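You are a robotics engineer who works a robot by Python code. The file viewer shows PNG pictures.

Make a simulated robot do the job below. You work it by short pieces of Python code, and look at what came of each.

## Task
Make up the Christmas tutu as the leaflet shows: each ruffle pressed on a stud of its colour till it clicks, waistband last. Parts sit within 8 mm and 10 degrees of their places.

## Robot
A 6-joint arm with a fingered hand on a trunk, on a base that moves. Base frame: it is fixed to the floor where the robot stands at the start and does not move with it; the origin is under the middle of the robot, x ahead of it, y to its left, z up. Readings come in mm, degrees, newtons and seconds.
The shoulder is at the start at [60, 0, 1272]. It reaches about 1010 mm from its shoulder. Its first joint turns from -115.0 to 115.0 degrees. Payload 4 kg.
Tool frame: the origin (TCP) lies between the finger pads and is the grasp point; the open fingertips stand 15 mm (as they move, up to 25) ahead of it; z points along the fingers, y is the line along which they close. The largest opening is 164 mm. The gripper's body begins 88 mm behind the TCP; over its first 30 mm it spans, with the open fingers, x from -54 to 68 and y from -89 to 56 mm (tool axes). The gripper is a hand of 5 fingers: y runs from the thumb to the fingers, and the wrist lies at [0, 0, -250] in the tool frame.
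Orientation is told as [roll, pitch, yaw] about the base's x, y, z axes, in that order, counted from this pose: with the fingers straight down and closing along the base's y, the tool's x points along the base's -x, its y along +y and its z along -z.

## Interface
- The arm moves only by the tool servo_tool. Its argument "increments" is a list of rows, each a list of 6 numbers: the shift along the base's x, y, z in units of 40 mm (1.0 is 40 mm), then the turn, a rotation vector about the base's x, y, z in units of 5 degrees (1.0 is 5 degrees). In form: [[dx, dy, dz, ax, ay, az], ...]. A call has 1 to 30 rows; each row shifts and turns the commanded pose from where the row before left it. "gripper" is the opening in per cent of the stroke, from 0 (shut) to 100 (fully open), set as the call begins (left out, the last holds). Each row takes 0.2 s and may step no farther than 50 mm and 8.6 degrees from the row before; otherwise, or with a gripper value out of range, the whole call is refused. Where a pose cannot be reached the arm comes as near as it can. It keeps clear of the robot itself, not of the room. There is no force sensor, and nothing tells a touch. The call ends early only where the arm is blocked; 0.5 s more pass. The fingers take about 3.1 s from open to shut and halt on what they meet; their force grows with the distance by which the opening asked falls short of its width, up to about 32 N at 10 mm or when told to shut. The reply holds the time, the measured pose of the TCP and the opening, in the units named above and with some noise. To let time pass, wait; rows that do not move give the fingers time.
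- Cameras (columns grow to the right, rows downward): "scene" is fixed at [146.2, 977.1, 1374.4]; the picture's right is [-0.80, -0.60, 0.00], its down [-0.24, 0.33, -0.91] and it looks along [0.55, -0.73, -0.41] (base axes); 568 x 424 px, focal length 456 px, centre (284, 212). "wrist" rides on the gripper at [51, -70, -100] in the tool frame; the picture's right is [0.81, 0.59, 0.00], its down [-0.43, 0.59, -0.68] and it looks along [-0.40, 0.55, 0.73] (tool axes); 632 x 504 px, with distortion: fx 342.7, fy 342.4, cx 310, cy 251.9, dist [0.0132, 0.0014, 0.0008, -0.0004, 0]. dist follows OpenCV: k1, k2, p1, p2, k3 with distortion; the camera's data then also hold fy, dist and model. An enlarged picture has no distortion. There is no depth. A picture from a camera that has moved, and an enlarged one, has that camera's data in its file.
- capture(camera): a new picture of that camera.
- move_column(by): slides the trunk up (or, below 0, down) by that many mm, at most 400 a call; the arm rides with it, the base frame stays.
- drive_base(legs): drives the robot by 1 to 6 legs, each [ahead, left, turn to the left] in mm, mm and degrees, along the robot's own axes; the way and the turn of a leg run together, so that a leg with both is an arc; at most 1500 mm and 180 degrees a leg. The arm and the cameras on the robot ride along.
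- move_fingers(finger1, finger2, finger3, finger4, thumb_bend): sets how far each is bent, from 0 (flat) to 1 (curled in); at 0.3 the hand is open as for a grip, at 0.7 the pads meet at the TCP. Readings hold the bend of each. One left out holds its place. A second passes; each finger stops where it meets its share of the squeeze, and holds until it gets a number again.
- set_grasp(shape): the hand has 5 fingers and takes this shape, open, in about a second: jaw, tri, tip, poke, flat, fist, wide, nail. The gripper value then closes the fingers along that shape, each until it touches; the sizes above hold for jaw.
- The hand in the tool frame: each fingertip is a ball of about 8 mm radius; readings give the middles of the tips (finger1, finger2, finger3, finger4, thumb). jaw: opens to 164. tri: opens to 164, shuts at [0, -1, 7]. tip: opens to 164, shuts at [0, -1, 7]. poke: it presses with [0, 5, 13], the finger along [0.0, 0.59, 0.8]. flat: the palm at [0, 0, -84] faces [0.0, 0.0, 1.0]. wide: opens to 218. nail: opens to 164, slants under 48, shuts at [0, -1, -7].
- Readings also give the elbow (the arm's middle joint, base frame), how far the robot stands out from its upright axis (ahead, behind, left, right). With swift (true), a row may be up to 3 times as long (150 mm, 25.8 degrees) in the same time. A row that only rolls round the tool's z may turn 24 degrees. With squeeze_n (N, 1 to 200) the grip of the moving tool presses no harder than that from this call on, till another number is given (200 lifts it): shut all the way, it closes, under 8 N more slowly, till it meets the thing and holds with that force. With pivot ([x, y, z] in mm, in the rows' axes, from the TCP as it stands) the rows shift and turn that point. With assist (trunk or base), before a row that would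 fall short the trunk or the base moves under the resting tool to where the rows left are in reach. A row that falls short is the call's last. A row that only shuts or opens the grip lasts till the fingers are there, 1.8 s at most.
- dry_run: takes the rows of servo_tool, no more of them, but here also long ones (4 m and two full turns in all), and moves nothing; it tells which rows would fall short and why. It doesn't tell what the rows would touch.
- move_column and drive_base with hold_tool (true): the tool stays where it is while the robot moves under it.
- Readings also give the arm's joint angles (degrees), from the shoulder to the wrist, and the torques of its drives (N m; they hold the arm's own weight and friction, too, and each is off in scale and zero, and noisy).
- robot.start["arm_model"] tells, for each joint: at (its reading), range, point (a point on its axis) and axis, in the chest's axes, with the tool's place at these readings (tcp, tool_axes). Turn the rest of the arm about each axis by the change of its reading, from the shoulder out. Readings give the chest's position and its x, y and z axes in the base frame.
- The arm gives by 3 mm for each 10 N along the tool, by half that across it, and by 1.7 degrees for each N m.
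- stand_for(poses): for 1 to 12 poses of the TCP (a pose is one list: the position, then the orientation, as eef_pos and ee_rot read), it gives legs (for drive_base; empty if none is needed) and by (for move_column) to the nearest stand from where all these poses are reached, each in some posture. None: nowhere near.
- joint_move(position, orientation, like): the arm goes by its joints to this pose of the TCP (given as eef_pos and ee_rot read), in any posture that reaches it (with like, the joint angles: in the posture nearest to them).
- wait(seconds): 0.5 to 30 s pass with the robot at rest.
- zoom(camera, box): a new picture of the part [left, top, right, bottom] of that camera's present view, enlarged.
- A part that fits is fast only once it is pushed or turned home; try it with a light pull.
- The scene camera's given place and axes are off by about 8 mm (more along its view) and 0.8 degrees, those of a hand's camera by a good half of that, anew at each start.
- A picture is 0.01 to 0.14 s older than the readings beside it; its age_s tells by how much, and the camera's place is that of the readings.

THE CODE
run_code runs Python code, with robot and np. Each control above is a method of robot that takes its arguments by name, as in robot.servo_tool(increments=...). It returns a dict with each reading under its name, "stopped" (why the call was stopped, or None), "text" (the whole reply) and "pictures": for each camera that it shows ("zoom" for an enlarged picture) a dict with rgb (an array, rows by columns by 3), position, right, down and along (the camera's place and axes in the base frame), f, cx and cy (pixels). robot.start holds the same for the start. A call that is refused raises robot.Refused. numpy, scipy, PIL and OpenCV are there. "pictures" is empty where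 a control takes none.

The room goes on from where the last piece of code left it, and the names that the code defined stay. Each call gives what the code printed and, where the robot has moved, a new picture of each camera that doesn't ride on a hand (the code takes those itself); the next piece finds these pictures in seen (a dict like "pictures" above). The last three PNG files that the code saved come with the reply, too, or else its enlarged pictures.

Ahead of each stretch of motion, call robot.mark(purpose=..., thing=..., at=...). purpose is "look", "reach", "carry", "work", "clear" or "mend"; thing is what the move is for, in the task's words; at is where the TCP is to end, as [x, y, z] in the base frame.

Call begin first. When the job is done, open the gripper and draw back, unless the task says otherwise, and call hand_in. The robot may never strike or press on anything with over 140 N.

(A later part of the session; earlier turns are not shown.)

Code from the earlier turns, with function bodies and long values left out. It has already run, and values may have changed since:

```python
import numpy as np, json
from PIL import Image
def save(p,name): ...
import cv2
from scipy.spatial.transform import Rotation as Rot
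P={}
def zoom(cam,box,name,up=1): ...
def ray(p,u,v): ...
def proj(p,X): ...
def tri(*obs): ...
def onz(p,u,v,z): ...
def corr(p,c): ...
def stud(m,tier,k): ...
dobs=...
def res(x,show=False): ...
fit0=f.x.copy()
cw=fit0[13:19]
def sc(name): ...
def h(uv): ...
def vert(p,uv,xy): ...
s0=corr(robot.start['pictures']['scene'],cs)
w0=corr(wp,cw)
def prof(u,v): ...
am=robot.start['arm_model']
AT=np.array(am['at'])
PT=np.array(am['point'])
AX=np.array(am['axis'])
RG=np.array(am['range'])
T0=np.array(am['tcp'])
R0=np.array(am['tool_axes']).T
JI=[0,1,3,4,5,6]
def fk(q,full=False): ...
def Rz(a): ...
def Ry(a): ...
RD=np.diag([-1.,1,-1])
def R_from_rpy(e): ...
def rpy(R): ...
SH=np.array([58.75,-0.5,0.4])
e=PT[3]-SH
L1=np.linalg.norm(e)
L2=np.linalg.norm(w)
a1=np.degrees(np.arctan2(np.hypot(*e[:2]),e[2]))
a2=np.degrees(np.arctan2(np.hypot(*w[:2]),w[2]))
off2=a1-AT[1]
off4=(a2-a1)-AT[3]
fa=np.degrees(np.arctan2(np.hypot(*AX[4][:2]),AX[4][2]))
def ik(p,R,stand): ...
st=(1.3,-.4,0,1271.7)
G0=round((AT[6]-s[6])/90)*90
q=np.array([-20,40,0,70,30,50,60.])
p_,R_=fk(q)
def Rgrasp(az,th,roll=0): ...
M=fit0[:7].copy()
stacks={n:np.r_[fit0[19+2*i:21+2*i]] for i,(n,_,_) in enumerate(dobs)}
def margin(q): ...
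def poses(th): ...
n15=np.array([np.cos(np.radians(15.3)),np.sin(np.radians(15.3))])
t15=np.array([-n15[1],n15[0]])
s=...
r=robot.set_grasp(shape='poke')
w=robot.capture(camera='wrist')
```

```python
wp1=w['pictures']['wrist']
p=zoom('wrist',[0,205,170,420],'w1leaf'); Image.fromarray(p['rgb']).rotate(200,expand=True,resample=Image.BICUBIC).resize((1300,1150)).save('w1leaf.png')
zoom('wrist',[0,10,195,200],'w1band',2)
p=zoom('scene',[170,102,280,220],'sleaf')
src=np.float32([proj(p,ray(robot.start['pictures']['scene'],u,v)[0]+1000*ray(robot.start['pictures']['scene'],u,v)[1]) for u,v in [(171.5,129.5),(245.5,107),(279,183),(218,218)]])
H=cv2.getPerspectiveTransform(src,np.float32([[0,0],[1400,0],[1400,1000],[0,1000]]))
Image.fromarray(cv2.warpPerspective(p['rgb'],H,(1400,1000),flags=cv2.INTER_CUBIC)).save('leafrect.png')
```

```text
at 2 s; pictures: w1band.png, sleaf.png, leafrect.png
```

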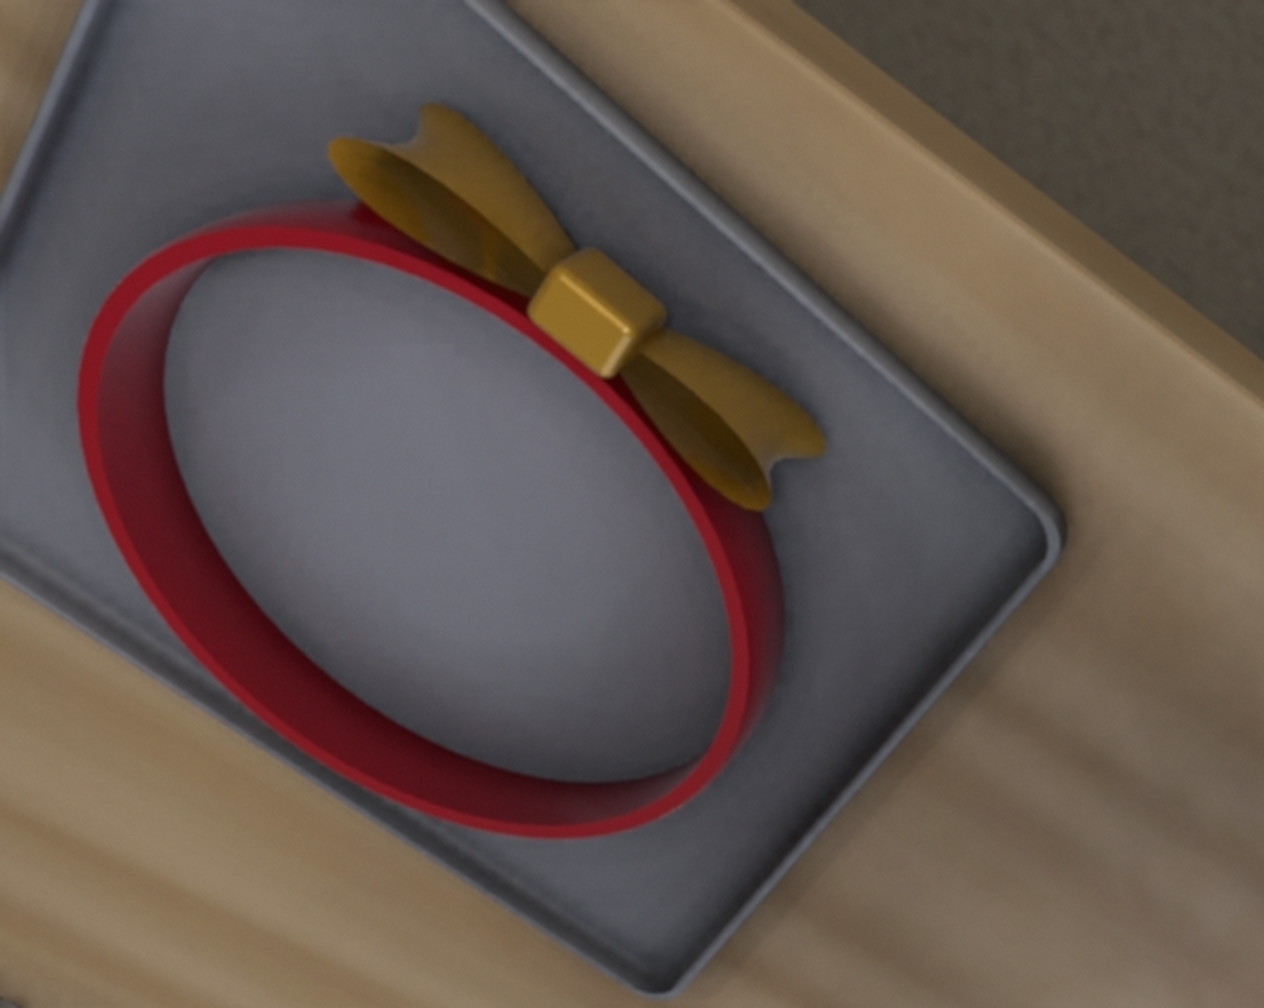

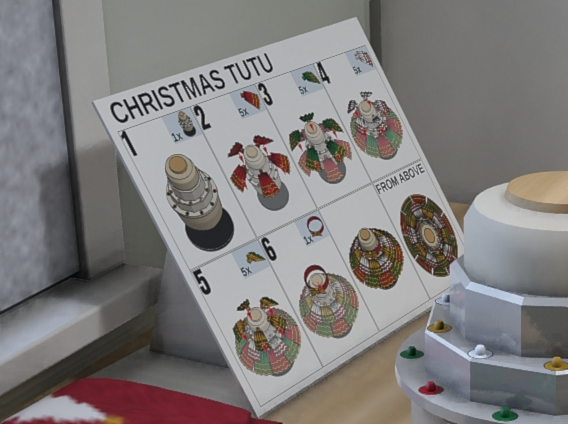

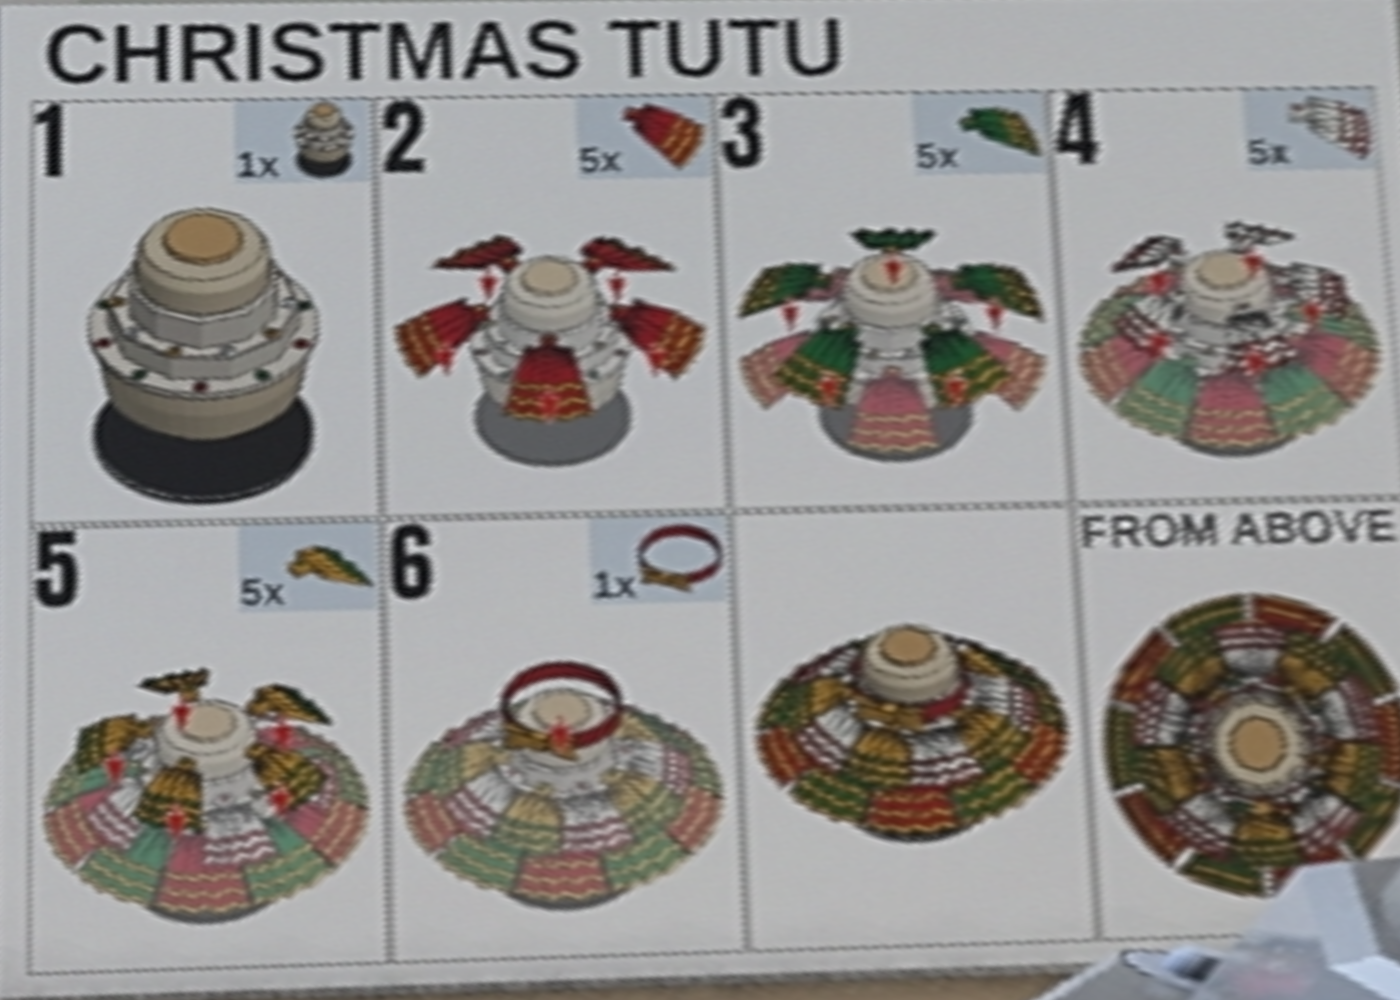

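View /workdir/runs/start0/w1leaf.png

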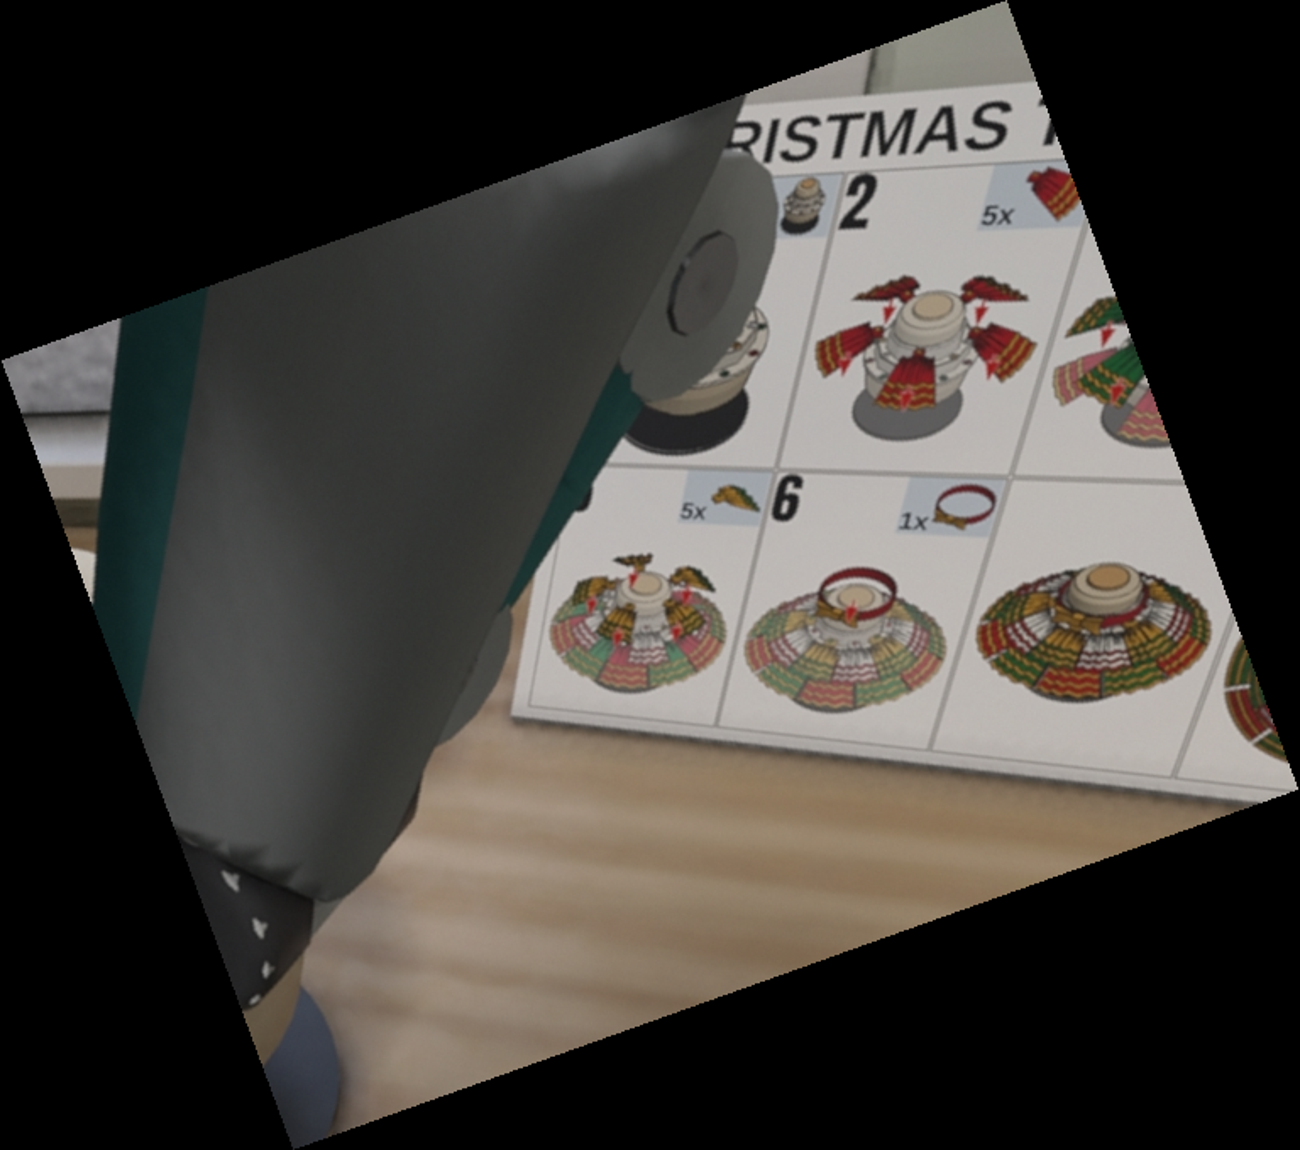

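```python
r=robot.move_fingers(finger1=0.6,finger4=0.6,thumb_bend=1.0); print(r['text'])
zoom('scene',[400,0,510,105],'s2hand',2)
w=robot.capture(camera='wrist'); save(w['pictures']['wrist'],'c.png'); print(w['fingertips'] if 'fingertips' in w else w.keys())
```

```text
time: 3.6
eef_pos: [495.2, -153.3, 1215.6]
ee_rot: [-0.1, 0.1, 0.0]
opening: 32.9
shape: fingers
bend: [0.72, 0.76, 0.75, 0.72, 1.0]
fingertips: [[14.8, -4.3, -7.6], [16.4, 22.3, -31.2], [-15.9, 22.3, -31.7], [-13.1, -5.3, -8.4], [0.0, 28.8, -40.5]]
joint angles: [19.5, 7.2, 0.0, 110.0, -0.1, 62.7, -109.4]
joint torques: [0.99, -13.65, 1.06, -9.26, 0.06, 0.21, 0.03]
elbow: [140.5, -27.1, 1616.9]
trunk travel left (down, up): [-800.0, 190.0]
robot x, y, heading: [0.8, 2.9, 0.1]
stands out: [565.0, 308.0, 308.0, 308.0]
chest position: [1.2, -0.4, 1271.7]
chest axes: [[1.0, 0.0, -0.001], [0.0, 1.0, -0.0004], [0.001, 0.0004, 1.0]]
dict_keys(['stopped', 'text', 'taken', 'pictures'])
at 4 s; pictures: scene, s2hand.png, c.png
```

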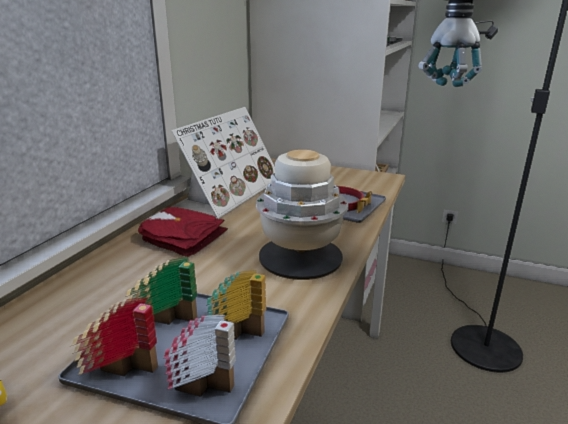

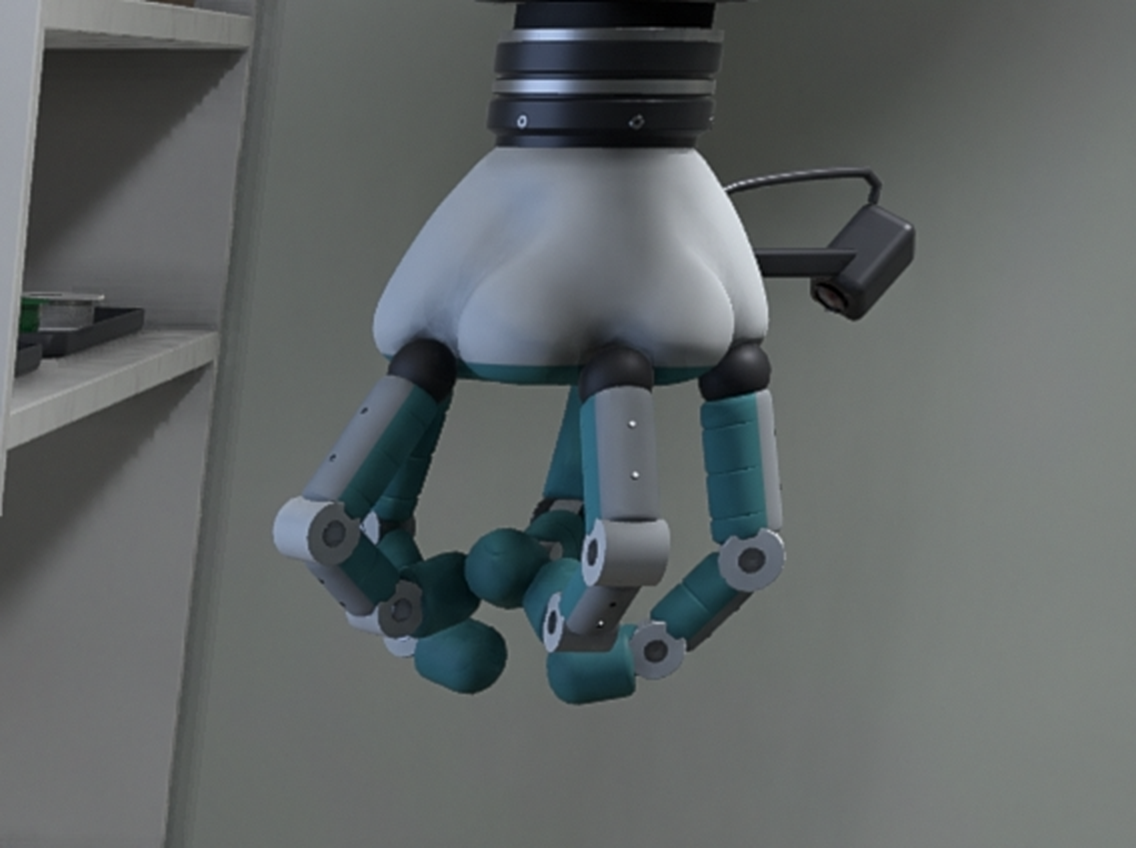

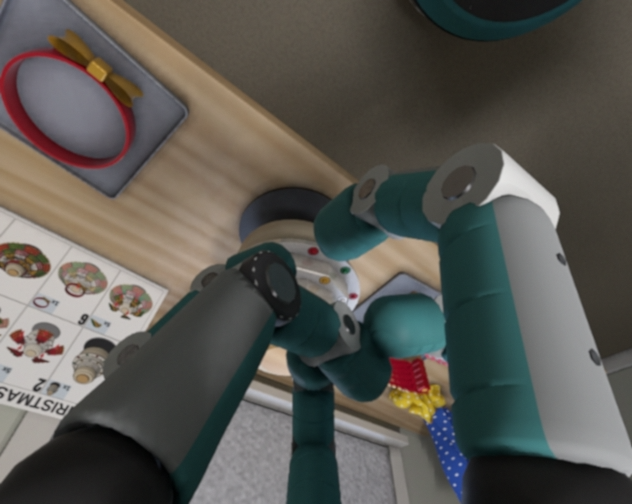

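```python
r=robot.wait(seconds=1.0); print(r['text'])
zoom('scene',[400,0,510,105],'s2hand',2)
```

```text
time: 4.7
eef_pos: [494.4, -153.3, 1216.1]
ee_rot: [-0.1, 0.1, 0.0]
opening: 49.2
shape: fingers
bend: [0.61, 0.76, 0.75, 0.61, 1.0]
fingertips: [[26.6, -9.3, 6.2], [16.4, 22.3, -31.2], [-15.9, 22.3, -31.7], [-25.9, -7.8, 7.0], [0.0, 28.8, -40.5]]
joint angles: [19.6, 7.2, 0.0, 110.0, -0.1, 62.8, -109.5]
joint torques: [0.15, -13.25, 1.13, -9.2, 0.05, 0.18, 0.06]
elbow: [140.5, -27.1, 1616.9]
trunk travel left (down, up): [-800.0, 190.0]
robot x, y, heading: [0.8, 2.9, 0.1]
stands out: [564.0, 308.0, 308.0, 308.0]
chest position: [1.3, -0.4, 1271.7]
chest axes: [[1.0, 0.0, -0.001], [0.0, 1.0, -0.0004], [0.001, 0.0004, 1.0]]
at 5 s; pictures: scene, s2hand.png
```

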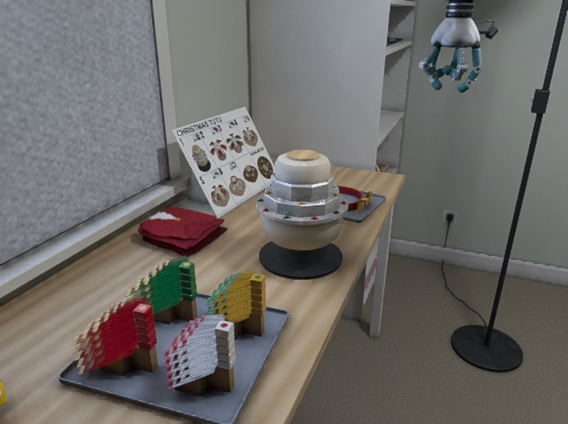

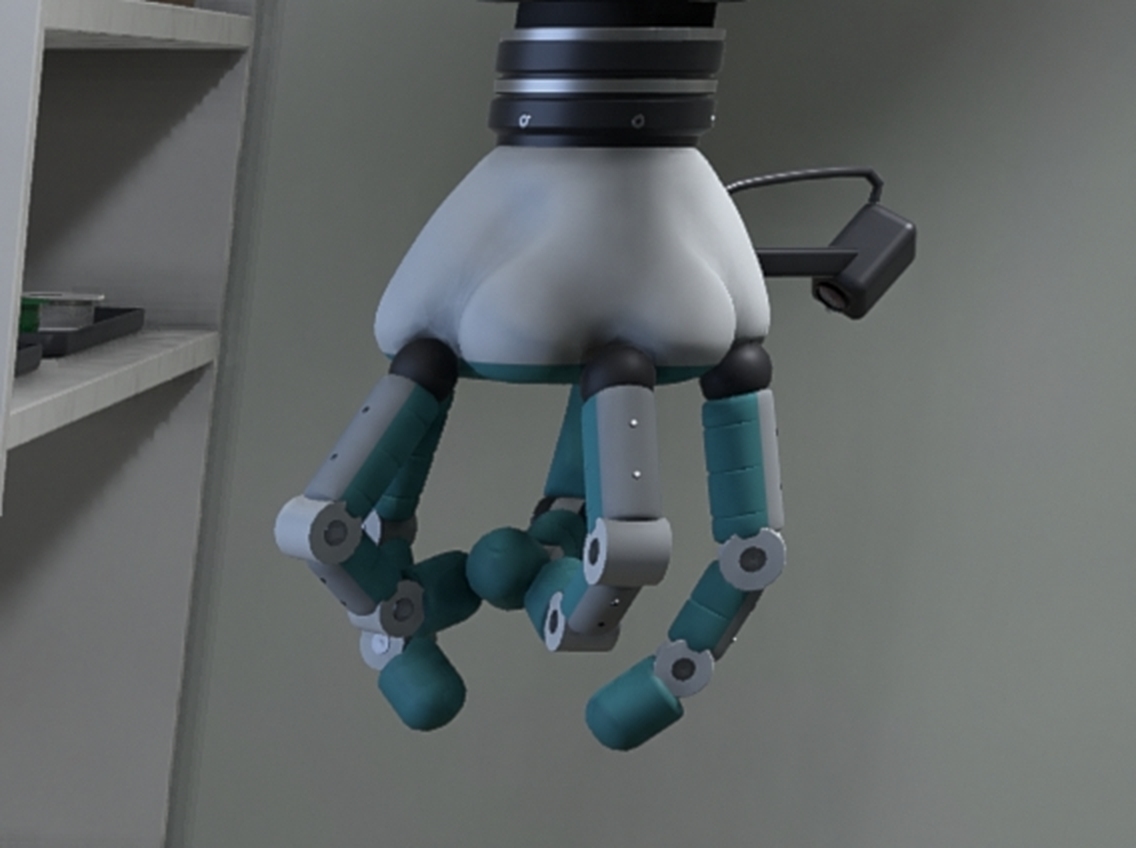

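```python
GP=np.array([0,-6.5,7.])   # pinch centre in tool frame
TH={0:15,1:20}
def tcp_for(pinch,R): return np.array(pinch)-R@GP
def allposes():
    L=[]
    for n,xy in stacks.items():
        th=TH[0] if n in('red','green') else TH[1]
        for z in(850,915,1000): R=Rgrasp(19,th); L.append((n,tcp_for(np.r_[xy,z],R),R))
    for t in(0,1):
        for k in range(10):
            az=M[6]+36*k+18*t
            for dz in(10,100): R=Rgrasp(az,TH[t]); L.append(((t,round(az%360)),tcp_for(stud(M,t,k)+[0,0,dz],R),R))
    return L
L=allposes()
out=[]
for dist in (330,310,290):
  for tt in range(100,380,20):
    for cz in (1370,1410,1450):
        b=n15*(568-dist)+t15*tt; mm=99;m7=99
        for n,p,R in L:
            s=ik(p,R,(b[0],b[1],15,cz))
            if not s: mm=-50;break
            mm=min(mm,margin(s[0])); m7=min(m7,172-abs(s[0][6]))
        out.append((round(mm,1),round(m7,1),dist,tt,cz,b))
for o in sorted([o for o in out if o[0]>8],key=lambda o:-o[1])[:20]: print(o)
pb=corr(P['w1band'],cw)
for uv in[(80,400),(555,835),(280,228),(748,660),(583,325)]: print(onz(pb,*h(uv),815))
print('leg',onz(w0,487,220,0), 'base',[onz(w0,u,v,z) for u,v in[(470,40),(420,5)] for z in(0,100,300)])
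```

```text
(np.float64(10.0), 99, 330, 160, 1450, array([187.3, 217.1]))
(np.float64(8.4), 99, 330, 180, 1450, array([182.1, 236.4]))
(np.float64(8.7), 99, 310, 180, 1450, array([201.4, 241.7]))
(np.float64(9.5), 99, 310, 200, 1450, array([196.1, 261. ]))
(np.float64(9.7), 99, 290, 220, 1450, array([210.1, 285.6]))
[ 875.5 -351.3  815. ]
[ 893.1 -210.2  815. ]
[ 793.7 -340.   815. ]
[ 797.4 -208.1  815. ]
[ 754.4 -284.2  815. ]
leg [ 365.6 1079.     0. ] base [array([179.7, 293. ,   0. ]), array([199.9, 253.7, 100. ]), array([240.4, 175.1, 300. ]), array([272.6, 107.2,   0. ]), array([285.8,  82.1, 100. ]), array([312.1,  31.7, 300. ])]
at 5 s; pictures: none, as the robot has not moved
```

```python
st=(200,260,15,1450)
for n,p,R in L[::2]:
    s=ik(p,R,st); print(n,p,s[0] if s else None)
```

```text
red [717.1 610.2 855.1] [-19.4  93.8   0.   47.8   4.9  53.   11.9]
red [ 717.1  610.2 1005.1] [-19.4  70.1   0.   70.5   4.9  54.   12. ]
white [576.3 561.3 919.4] [-23.1  71.4   0.   90.6  10.6  37.5   9.6]
green [767.  467.2 855.1] [-5.5 90.2  0.  56.1  0.5 48.8  1.1]
green [ 767.   467.2 1005.1] [-5.5 67.4  0.  76.6  0.5 51.   1.1]
gold [626.3 418.  919.4] [-5.8 69.7  0.  96.1  1.1 34.2  0.8]
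(0, 177) [619.9 114.2 957.9] [ 42.8  57.9   0.  125.1 159.2  17.8  -4.2]
(0, 213) [637.7  47.6 957.9] [ 53.8  59.8   0.  112.3  77.9  14.6  31.3]
(0, 249) [691.3   4.2 957.9] [53.8 66.   0.  91.7 29.3 30.3 45.8]
(0, 285) [760.2   0.6 957.9] [47.9 75.1  0.  69.1 13.5 47.9 32. ]
(0, 321) [818.   38.1 957.9] [39.4 83.2  0.  51.2  4.3 60.3 12. ]
(0, 357) [842.7 102.5 957.9] [ 30.1  83.7   0.   50.1  -3.6  60.9 -10. ]
(0, 33) [824.9 169.1 957.9] [ 21.5  76.    0.   67.  -12.5  49.4 -30.3]
(0, 69) [771.3 212.5 957.9] [ 15.2  66.8   0.   89.5 -27.1  32.  -45. ]
(0, 105) [702.4 216.1 957.9] [ 14.5  60.2   0.  110.6 -70.1  15.5 -35.5]
(0, 141) [644.6 178.6 957.9] [  24.3   58.     0.   124.4 -154.2   17.1    4. ]
(1, 195) [640.6  84.1 987.4] [ 50.2  54.4   0.  122.7 123.2  18.3   7. ]
(1, 231) [672.2  35.4 987.4] [ 55.2  59.    0.  104.7  51.6  25.9  40.1]
(1, 267) [726.4  14.6 987.4] [51.6 67.3  0.  82.2 24.  44.5 37.1]
(1, 303) [782.4  29.6 987.4] [44.  76.7  0.  60.9 10.6 60.7 21.3]
(1, 339) [818.9  74.7 987.4] [34.8 81.8  0.  50.1  0.5 68.2  1. ]
(1, 15) [822.  132.6 987.4] [ 25.5  77.4   0.   59.2  -9.6  61.9 -19.6]
(1, 51) [790.4 181.3 987.4] [ 17.6  68.2   0.   80.  -22.4  46.2 -35.9]
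(1, 87) [736.2 202.1 987.4] [ 13.5  59.6   0.  102.7 -47.6  27.5 -41. ]
(1, 123) [680.2 187.1 987.4] [  17.4   54.7    0.   121.4 -115.5   18.   -10.4]
(1, 159) [643.7 142.  987.4] [  33.4   53.7    0.   129.6 -177.7   23.3    0.4]
at 5 s; pictures: none, as the robot has not moved
```

```python
def marg(q):
    m=np.minimum(q-RG[:,0],RG[:,1]-q); return min(m[[0,1,3,4,5,6]].min(), q[5]-5)
def sel(t):
    names=('red','green') if t==0 else ('white','gold')
    return [(n,p,R) for n,p,R in L if n in names or (isinstance(n,tuple) and n[0]==t)]
R_={}
for t in(0,1):
  Lt=sel(t)
  for dist in (400,370,340,310,280):
   for tt in range(0,400,20):
    for cz in (1270,1300,1330,1360,1390,1420,1450):
        b=n15*(568-dist)+t15*tt; mm=99
        for n,p,R in Lt:
            s=ik(p,R,(b[0],b[1],15,cz))
            if not s: mm=-50;break
            mm=min(mm,marg(s[0]))
            if mm<0: break
        R_[t,dist,tt,cz]=mm
  print(t,sorted([(round(float(v),1),k) for k,v in R_.items() if k[0]==t],reverse=True)[:14])
print(sorted([(round(float(min(v,R_[(1,)+k[1:]])),1),k) for k,v in R_.items() if k[0]==0],reverse=True)[:10])
```

```text
0 [(5.2, (0, 310, 200, 1450)), (4.7, (0, 280, 200, 1420)), (4.6, (0, 280, 200, 1330)), (4.2, (0, 310, 220, 1450)), (4.2, (0, 280, 200, 1450)), (3.7, (0, 280, 220, 1420)), (3.7, (0, 280, 220, 1330)), (3.6, (0, 310, 180, 1330)), (3.5, (0, 310, 180, 1420)), (3.4, (0, 280, 180, 1420)), (3.3, (0, 310, 220, 1360)), (3.3, (0, 310, 220, 1270)), (3.1, (0, 310, 240, 1450)), (3.1, (0, 310, 240, 1360))]
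1 [(8.4, (1, 370, 80, 1450)), (7.6, (1, 370, 60, 1450)), (6.4, (1, 400, 60, 1450)), (6.4, (1, 340, 60, 1450)), (6.2, (1, 370, 60, 1420)), (6.1, (1, 370, 40, 1420)), (5.9, (1, 370, 100, 1450)), (5.7, (1, 370, 80, 1420)), (5.6, (1, 400, 80, 1450)), (5.6, (1, 340, 80, 1420)), (5.4, (1, 400, 40, 1450)), (5.0, (1, 340, 60, 1420)), (4.9, (1, 370, 100, 1420)), (4.6, (1, 370, 40, 1330))]
[(2.1, (0, 340, 140, 1330)), (1.4, (0, 340, 160, 1330)), (1.3, (0, 310, 160, 1300)), (1.1, (0, 310, 180, 1300)), (1.0, (0, 340, 120, 1330)), (0.8, (0, 310, 140, 1300)), (0.6, (0, 340, 100, 1300)), (0.3, (0, 370, 120, 1330)), (0.3, (0, 310, 140, 1330)), (-0.0, (0, 340, 120, 1300))]
at 5 s; pictures: none, as the robot has not moved
```

```python
def marg2(q):
    m=np.minimum(q-RG[:,0],RG[:,1]-q); return min(m[[0,1,3,5,6]].min(), q[5]-12,110-abs(q[4]))
def pm(p,R,st):
    s=ik(p,R,st); return marg2(s[0]) if s else -50
# faster ik helpers
def Rz(a):
    a=np.radians(a);c,s=np.cos(a),np.sin(a);return np.array([[c,-s,0],[s,c,0],[0,0,1]])
def Ry(a):
    a=np.radians(a);c,s=np.cos(a),np.sin(a);return np.array([[c,0,s],[0,1,0],[-s,0,c]])
G={}
for n,p,R in L: G.setdefault(n,[]).append((p,R))
tab={}
for dist in (460,430,400,370,340,310,280):
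   for tt in range(0,480,30):
    for cz in range(1000,1460,50):
        b=n15*(568-dist)+t15*tt; st=(b[0],b[1],15,cz)
        tab[dist,tt,cz]={n:min(pm(p,R,st) for p,R in G[n]) for n in G}
cols={'red':[(0,a) for a in(141,213,285,357,69)],'green':[(0,a) for a in(177,249,321,33,105)],'white':[(1,a) for a in(159,231,303,15,87)],'gold':[(1,a) for a in(195,267,339,51,123)]}
for c in cols:
    print(c,'single',sorted([(round(float(min(v[n] for n in cols[c]+[c])),1),k) for k,v in tab.items()],reverse=True)[:6])
# one base place, trunk free per stud
res_=[]
for dist in (460,430,400,370,340,310,280):
   for tt in range(0,480,30):
        d={n:max((min(tab[dist,tt,cz][n],tab[dist,tt,cz][c]),cz) for cz in range(1000,1460,50)) for c in cols for n in cols[c]}
        res_.append((min(v[0] for n,v in d.items() if n[0]==0),min(v[0] for n,v in d.items() if n[0]==1),dist,tt,d))
for key in (lambda r:-r[0],lambda r:-r[1],lambda r:-min(r[:2])):
  for r_ in sorted(res_,key=key)[:3]: print(np.round(r_[:4],1),{n:(round(float(v[0])),v[1]) for n,v in r_[4].items()})
```

```text
red single [(3.7, (310, 90, 1200)), (3.4, (340, 90, 1250)), (3.2, (310, 120, 1200)), (3.0, (310, 60, 1250)), (2.8, (280, 180, 1200)), (2.3, (340, 120, 1250))]
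green single [(2.0, (280, 180, 1200)), (1.2, (280, 210, 1200)), (1.1, (310, 150, 1200)), (0.9, (310, 180, 1200)), (0.6, (340, 120, 1200)), (0.3, (340, 150, 1200))]
white single [(1.8, (340, 0, 1250)), (1.1, (400, 0, 1350)), (1.0, (340, 0, 1300)), (0.6, (370, 0, 1300)), (-0.0, (340, 30, 1250)), (-0.5, (340, 30, 1300))]
gold single [(4.0, (310, 210, 1400)), (4.0, (280, 180, 1350)), (3.9, (280, 180, 1300)), (3.6, (280, 210, 1350)), (2.9, (310, 180, 1350)), (2.8, (280, 150, 1300))]
[  8.1   5.5 280.  270. ] {(0, 141): (8, 1150), (0, 213): (19, 1250), (0, 285): (23, 1450), (0, 357): (15, 1450), (0, 69): (23, 1350), (0, 177): (8, 1150), (0, 249): (28, 1350), (0, 321): (12, 1450), (0, 33): (28, 1450), (0, 105): (14, 1200), (1, 159): (6, 1150), (1, 231): (26, 1250), (1, 303): (10, 1450), (1, 15): (15, 1450), (1, 87): (26, 1250), (1, 195): (19, 1200), (1, 267): (18, 1350), (1, 339): (5, 1450), (1, 51): (20, 1300), (1, 123): (13, 1150)}
[  7.5   0.5 280.  240. ] {(0, 141): (8, 1150), (0, 213): (17, 1250), (0, 285): (27, 1450), (0, 357): (18, 1450), (0, 69): (23, 1350), (0, 177): (8, 1150), (0, 249): (27, 1350), (0, 321): (17, 1450), (0, 33): (30, 1450), (0, 105): (14, 1200), (1, 159): (1, 1150), (1, 231): (26, 1250), (1, 303): (14, 1450), (1, 15): (17, 1450), (1, 87): (26, 1250), (1, 195): (16, 1200), (1, 267): (20, 1350), (1, 339): (9, 1450), (1, 51): (20, 1300), (1, 123): (13, 1150)}
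[  5.6  -4.9 280.  210. ] {(0, 141): (6, 1150), (0, 213): (15, 1250), (0, 285): (30, 1450), (0, 357): (21, 1450), (0, 69): (22, 1350), (0, 177): (6, 1150), (0, 249): (24, 1350), (0, 321): (21, 1450), (0, 33): (31, 1450), (0, 105): (14, 1200), (1, 159): (-5, 1200), (1, 231): (25, 1250), (1, 303): (18, 1450), (1, 15): (19, 1450), (1, 87): (25, 1250), (1, 195): (13, 1150), (1, 267): (20, 1350), (1, 339): (13, 1450), (1, 51): (21, 1300), (1, 123): (12, 1150)}
[  1.9   7.2 340.  150. ] {(0, 141): (3, 1200), (0, 213): (7, 1250), (0, 285): (17, 1400), (0, 357): (14, 1400), (0, 69): (17, 1400), (0, 177): (2, 1200), (0, 249): (19, 1350), (0, 321): (19, 1450), (0, 33): (23, 1450), (0, 105): (15, 1300), (1, 159): (7, 1150), (1, 231): (20, 1300), (1, 303): (19, 1450), (1, 15): (13, 1450), (1, 87): (25, 1350), (1, 195): (10, 1200), (1, 267): (27, 1400), (1, 339): (10, 1450), (1, 51): (27, 1450), (1, 123): (15, 1200)}
[  8.1   5.5 280.  270. ] {(0, 141): (8, 1150), (0, 213): (19, 1250), (0, 285): (23, 1450), (0, 357): (15, 1450), (0, 69): (23, 1350), (0, 177): (8, 1150), (0, 249): (28, 1350), (0, 321): (12, 1450), (0, 33): (28, 1450), (0, 105): (14, 1200), (1, 159): (6, 1150), (1, 231): (26, 1250), (1, 303): (10, 1450), (1, 15): (15, 1450), (1, 87): (26, 1250), (1, 195): (19, 1200), (1, 267): (18, 1350), (1, 339): (5, 1450), (1, 51): (20, 1300), (1, 123): (13, 1150)}
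[  0.8   5.4 340.  120. ] {(0, 141): (2, 1250), (0, 213): (6, 1250), (0, 285): (13, 1400), (0, 357): (13, 1400), (0, 69): (13, 1400), (0, 177): (1, 1150), (0, 249): (18, 1350), (0, 321): (21, 1450), (0, 33): (21, 1450), (0, 105): (15, 1300), (1, 159): (5, 1150), (1, 231): (17, 1300), (1, 303): (22, 1450), (1, 15): (15, 1450), (1, 87): (25, 1350), (1, 195): (9, 1150), (1, 267): (30, 1350), (1, 339): (13, 1450), (1, 51): (27, 1450), (1, 123): (15, 1250)}
[  8.1   5.5 280.  270. ] {(0, 141): (8, 1150), (0, 213): (19, 1250), (0, 285): (23, 1450), (0, 357): (15, 1450), (0, 69): (23, 1350), (0, 177): (8, 1150), (0, 249): (28, 1350), (0, 321): (12, 1450), (0, 33): (28, 1450), (0, 105): (14, 1200), (1, 159): (6, 1150), (1, 231): (26, 1250), (1, 303): (10, 1450), (1, 15): (15, 1450), (1, 87): (26, 1250), (1, 195): (19, 1200), (1, 267): (18, 1350), (1, 339): (5, 1450), (1, 51): (20, 1300), (1, 123): (13, 1150)}
[  3.5   3.6 340.  180. ] {(0, 141): (4, 1200), (0, 213): (9, 1250), (0, 285): (19, 1400), (0, 357): (14, 1450), (0, 69): (19, 1400), (0, 177): (3, 1200), (0, 249): (20, 1400), (0, 321): (16, 1450), (0, 33): (24, 1450), (0, 105): (14, 1300), (1, 159): (4, 1150), (1, 231): (22, 1300), (1, 303): (15, 1450), (1, 15): (12, 1450), (1, 87): (24, 1350), (1, 195): (12, 1200), (1, 267): (27, 1400), (1, 339): (7, 1450), (1, 51): (26, 1450), (1, 123): (15, 1200)}
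[  3.2   2.5 310.  150. ] {(0, 141): (6, 1200), (0, 213): (10, 1250), (0, 285): (23, 1450), (0, 357): (21, 1450), (0, 69): (22, 1400), (0, 177): (3, 1150), (0, 249): (19, 1300), (0, 321): (23, 1450), (0, 33): (29, 1450), (0, 105): (15, 1250), (1, 159): (2, 1150), (1, 231): (21, 1250), (1, 303): (22, 1450), (1, 15): (18, 1450), (1, 87): (26, 1300), (1, 195): (8, 1150), (1, 267): (25, 1350), (1, 339): (14, 1450), (1, 51): (23, 1400), (1, 123): (13, 1200)}
at 5 s; pictures: none, as the robot has not moved
```

```python
from scipy.interpolate import CubicSpline, PchipInterpolator
last={'r':r}
def upd(r):
    last['r']=r
    if r.get('stopped'): print('STOPPED',r['stopped'])
    return r
def cur():
    r=last['r']; return np.array(r['eef_pos']),R_from_rpy(r['ee_rot'])
def stand():
    r=last['r']; c=r['chest position']; a=r['chest axes'][0]; return (c[0],c[1],np.degrees(np.arctan2(a[1],a[0])),c[2])
def state_of(p,R,az_hint):
    # pinch xyz, azimuth, lean
    x=R[:,0]; az=np.degrees(np.arctan2(x[1],x[0]))-np.degrees(np.arctan2(*Rgrasp(0,0)[:2,0][::-1]))
    az=(az-az_hint+180)%360-180+az_hint
    er=np.array([np.cos(np.radians(az)),np.sin(np.radians(az)),0]); th=np.degrees(np.arctan2(-R[:,2]@er,-R[2,2]))
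    return np.r_[p+R@GP,az,th]
def pose_of(s): R=Rgrasp(s[3],s[4]); return s[:3]-R@GP,R
def dense(W,blend):
    # polyline with rounded corners in (x,y,z,az,th)
    W=[np.array(w,float) for w in W]; sc_=np.array([1,1,1,5,5]); pts=[W[0]]
    for i in range(1,len(W)-1):
        a,b,c=W[i-1:i+2]; la=np.linalg.norm((a-b)*sc_); lc=np.linalg.norm((c-b)*sc_)
        bl=blend[i-1] if hasattr(blend,'__len__') else blend
        A=b+(a-b)*min(bl/max(la,1e-6),.5 if i>1 else .9); C=b+(c-b)*min(bl/max(lc,1e-6),.5 if i<len(W)-2 else .9)
        for t in np.linspace(0,1,15): pts.append((1-t)**2*A+2*t*(1-t)*b+t*t*C)
    pts.append(W[-1]); return np.array(pts)
def plan(W,blend=40,v=42,w=8.0,acc=14,v0=10,v1=8):
    D=dense(W,blend); d=np.diff(D,axis=0)
    seg=np.maximum(np.linalg.norm(d[:,:3],axis=1),np.hypot(d[:,3],d[:,4])*v/w); s=np.r_[0,np.cumsum(seg)]; tot=s[-1]
    n=1
    while True:
        i=np.arange(n); sp=np.minimum(v,np.minimum(v0+acc*i,v1+acc*(n-1-i)))
        if sp.sum()>=tot: break
        n+=1
    ss=np.cumsum(sp)*tot/sp.sum()
    return np.array([[np.interp(x,s,D[:,j]) for j in range(5)] for x in ss])
def rows_for(poses,start=None):
    p,R=start if start is not None else cur(); rows=[]
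    for p2,R2 in poses:
        rows.append(list(np.r_[(p2-p)/40,np.degrees(Rot.from_matrix(R2@R.T).as_rotvec())/5])); p,R=p2,R2
    return [[float(x) for x in r] for r in rows]
def check(states,st=None,show=False):
    st=st or stand(); Q=[]
    for s in states:
        k=ik(*pose_of(s),st)
        if not k: return 'unreachable',s
        Q.append(k[0])
    Q=np.array(Q)
    if show: print(np.c_[states,Q])
    m=np.minimum(Q-RG[:,0],RG[:,1]-Q).min(0)
    return dict(margin=m[JI].round(0),minJ6=round(Q[:,5].min()),step=(np.abs(np.diff(Q,axis=0)).max(0)[JI].round(0) if len(Q)>1 else 0),n=len(Q))
def run(poses,start=None,**kw):
    rows=rows_for(poses,start); k=int(np.ceil(len(rows)/30)); 
    for part in np.array_split(np.arange(len(rows)),k):
        r=upd(robot.servo_tool(increments=[rows[i] for i in part],**kw))
        if r.get('stopped'): break
    return r
def brief(r=None):
    r=r or last['r']; print('t',r['time'],'tcp',np.array(r['eef_pos']),'state',state_of(*cur(),AZ[0]),'q',np.array(r['joint angles'])[JI],'chest',np.array(r['chest position'])); print(' tips',r['fingertips'][0],r['fingertips'][3],'bend',r['bend'],'tq',np.array(r['joint torques'])[JI].round(2).tolist())
AZ=[90]
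print(state_of(*cur(),90))
for cz in (1130,1160,1190,1220):
    st=(202,341,0,cz)
    S_=plan([state_of(*cur(),90)+[202,341,0,0,0],[709,607,1080,19,15],[709,607,1000,19,15]])
    print(cz,check(S_,st))
    for az in(141,69,213-360):
        e=np.r_[M[:2]+103.5*np.array([np.cos(np.radians(az)),np.sin(np.radians(az))])]
        print('  ',az,check(plan([[709,607,850,19,15],[709,607,1020,19,15],[*e,1150,az,15],[*e,954,az,15]]),st))
```

```text
[ 494.4 -159.8 1209.1   90.     0.1]
1130 {'margin': array([ 83.,  19.,  45., 159.,  -3.,  65.]), 'minJ6': 76, 'step': array([ 5.,  4.,  4.,  2.,  4., 12.]), 'n': 16}
   141 {'margin': array([ 83.,   5.,  11., 148.,   3.,  14.]), 'minJ6': 27, 'step': array([ 6.,  4.,  4.,  4.,  7., 15.]), 'n': 26}
   69 {'margin': array([ 83.,  34.,  46., 146.,   0., 101.]), 'minJ6': 56, 'step': array([4., 3., 3., 2., 5., 9.]), 'n': 21}
   -147 {'margin': array([ 67.,  20.,  30., 143.,   4.,  77.]), 'minJ6': 45, 'step': array([4., 4., 3., 1., 6., 5.]), 'n': 32}
1160 {'margin': array([ 83.,  19.,  41., 159.,   0.,  66.]), 'minJ6': 72, 'step': array([ 5.,  4.,  4.,  2.,  4., 12.]), 'n': 16}
   141 {'margin': array([ 83.,   7.,  11., 147.,   7.,  15.]), 'minJ6': 22, 'step': array([ 6.,  4.,  4.,  4.,  7., 16.]), 'n': 26}
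   69 {'margin': array([ 83.,  35.,  45., 146.,   4., 102.]), 'minJ6': 53, 'step': array([4., 4., 3., 2., 5., 9.]), 'n': 21}
   -147 {'margin': array([ 67.,  21.,  30., 141.,   7.,  79.]), 'minJ6': 41, 'step': array([4., 4., 4., 2., 6., 5.]), 'n': 32}
1190 {'margin': array([ 83.,  20.,  39., 158.,   4.,  66.]), 'minJ6': 69, 'step': array([ 5.,  4.,  4.,  2.,  4., 12.]), 'n': 16}
   141 {'margin': array([ 83.,   8.,  10., 146.,  10.,  16.]), 'minJ6': 17, 'step': array([ 6.,  5.,  4.,  4.,  7., 16.]), 'n': 26}
   69 {'margin': array([ 83.,  37.,  45., 145.,   8., 103.]), 'minJ6': 50, 'step': array([4., 4., 2., 2., 5., 9.]), 'n': 21}
   -147 {'margin': array([ 67.,  23.,  29., 139.,  11.,  80.]), 'minJ6': 37, 'step': array([4., 4., 4., 2., 6., 5.]), 'n': 32}
1220 {'margin': array([ 83.,  22.,  36., 158.,   8.,  66.]), 'minJ6': 66, 'step': array([ 5.,  4.,  5.,  2.,  3., 12.]), 'n': 16}
   141 {'margin': array([ 83.,  11.,  10., 142.,  13.,  17.]), 'minJ6': 13, 'step': array([ 6.,  6.,  4.,  4.,  7., 17.]), 'n': 26}
   69 {'margin': array([ 83.,  38.,  45., 144.,  12., 104.]), 'minJ6': 47, 'step': array([4., 4., 2., 2., 5., 9.]), 'n': 21}
   -147 {'margin': array([ 67.,  25.,  29., 137.,  14.,  81.]), 'minJ6': 34, 'step': array([4., 4., 4., 2., 6., 5.]), 'n': 32}
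at 5 s; pictures: none, as the robot has not moved
```

```python
robot.mark(purpose='reach',thing='red ruffle',at=[711,608,912])
r=upd(robot.drive_base(legs=[[202,341,0]])); print(r['text'])
def cap(name):
    p=robot.capture(camera='wrist')['pictures']['wrist']; P[name]=p; save(p,name+'.png'); return p
p=cap('w2'); print(p['position'])
```

```text
time: 7.5
eef_pos: [696.1, 185.9, 1215.7]
ee_rot: [-0.1, 0.1, 0.2]
opening: 50.4
shape: fingers
bend: [0.6, 0.76, 0.75, 0.61, 1.0]
fingertips: [[26.7, -9.0, 6.9], [16.4, 22.3, -31.2], [-15.9, 22.3, -31.7], [-27.0, -7.4, 6.5], [0.0, 28.8, -40.5]]
joint angles: [19.5, 7.2, 0.0, 110.0, -0.1, 62.8, -109.5]
joint torques: [0.38, -13.3, 1.1, -9.31, 0.07, 0.19, 0.04]
elbow: [339.5, 313.7, 1618.5]
trunk travel left (down, up): [-800.0, 190.0]
robot x, y, heading: [204.1, 338.7, 0.4]
stands out: [565.0, 320.0, 308.0, 308.0]
chest position: [203.1, 338.7, 1272.4]
chest axes: [[1.0, 0.0031, -0.0012], [-0.0031, 1.0, -0.0005], [0.0012, 0.0005, 1.0]]
[ 646.   116.4 1316.5]
at 7 s; pictures: scene, w2.png
```

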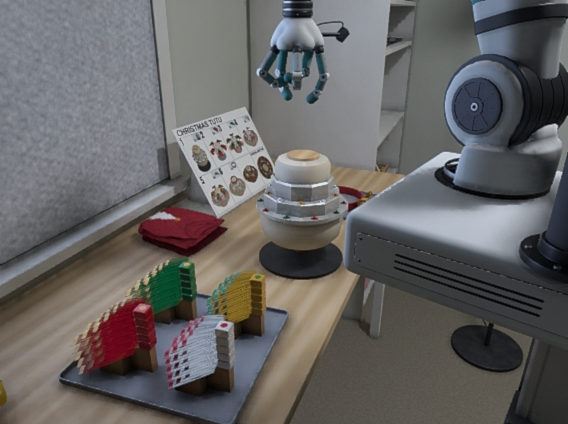

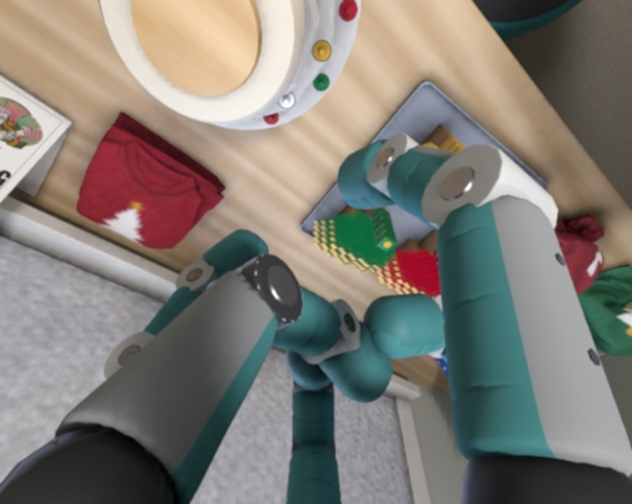

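```python
zoom('wrist',[200,0,380,140],'w2form',2)
zoom('scene',[245,15,355,110],'s3hand',2); P['s3hand']['robot']=last['r']
for z in(1080,1120,1160): print(onz(s0,350,215,z),onz(s0,447,152,z))
S_=plan([state_of(*cur(),90),[709,607,1090,19,15],[709,607,1052,19,15]],blend=80); print(check(S_))
r=run([pose_of(s) for s in S_]); AZ[0]=19; brief()
r=upd(robot.move_column(by=-72)); brief()
p=cap('w3')
```

```text
[ 451.4  382.2 1080. ] [ 449.3  -69.8 1080. ]
[ 409.4  462.4 1120. ] [ 407.5   71.6 1120. ]
[ 367.3  542.7 1160. ] [ 365.8  213.  1160. ]
{'margin': array([ 83.,  24.,  32., 158.,  13.,  66.]), 'minJ6': 59, 'step': array([ 6.,  5.,  5.,  2.,  2., 13.]), 'n': 14}
t 11.2 tcp [ 717.5  610.8 1056. ] state [ 709.9  608.2 1050.9   19.    14.9] q [-29.2  38.7  90.1   3.   65.9   8.7] chest [ 203.5  341.9 1272.3]
 tips [26.7, -9.0, 6.9] [-27.0, -7.4, 6.5] bend [0.6, 0.76, 0.75, 0.61, 1.0] tq [0.53, -22.33, -8.09, 0.14, 0.48, -0.01]
t 12.6 tcp [717.2 610.7 986.8] state [709.6 608.1 981.7  19.   14.9] q [-29.2  38.6  89.9   3.   66.2   8.7] chest [ 203.4  340.5 1198.5]
 tips [26.7, -9.0, 6.9] [-27.0, -7.4, 6.5] bend [0.6, 0.76, 0.75, 0.61, 1.0] tq [0.75, -21.57, -8.14, 0.12, 0.4, 0.01]
at 13 s; pictures: scene, w2form.png, s3hand.png, w3.png
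```

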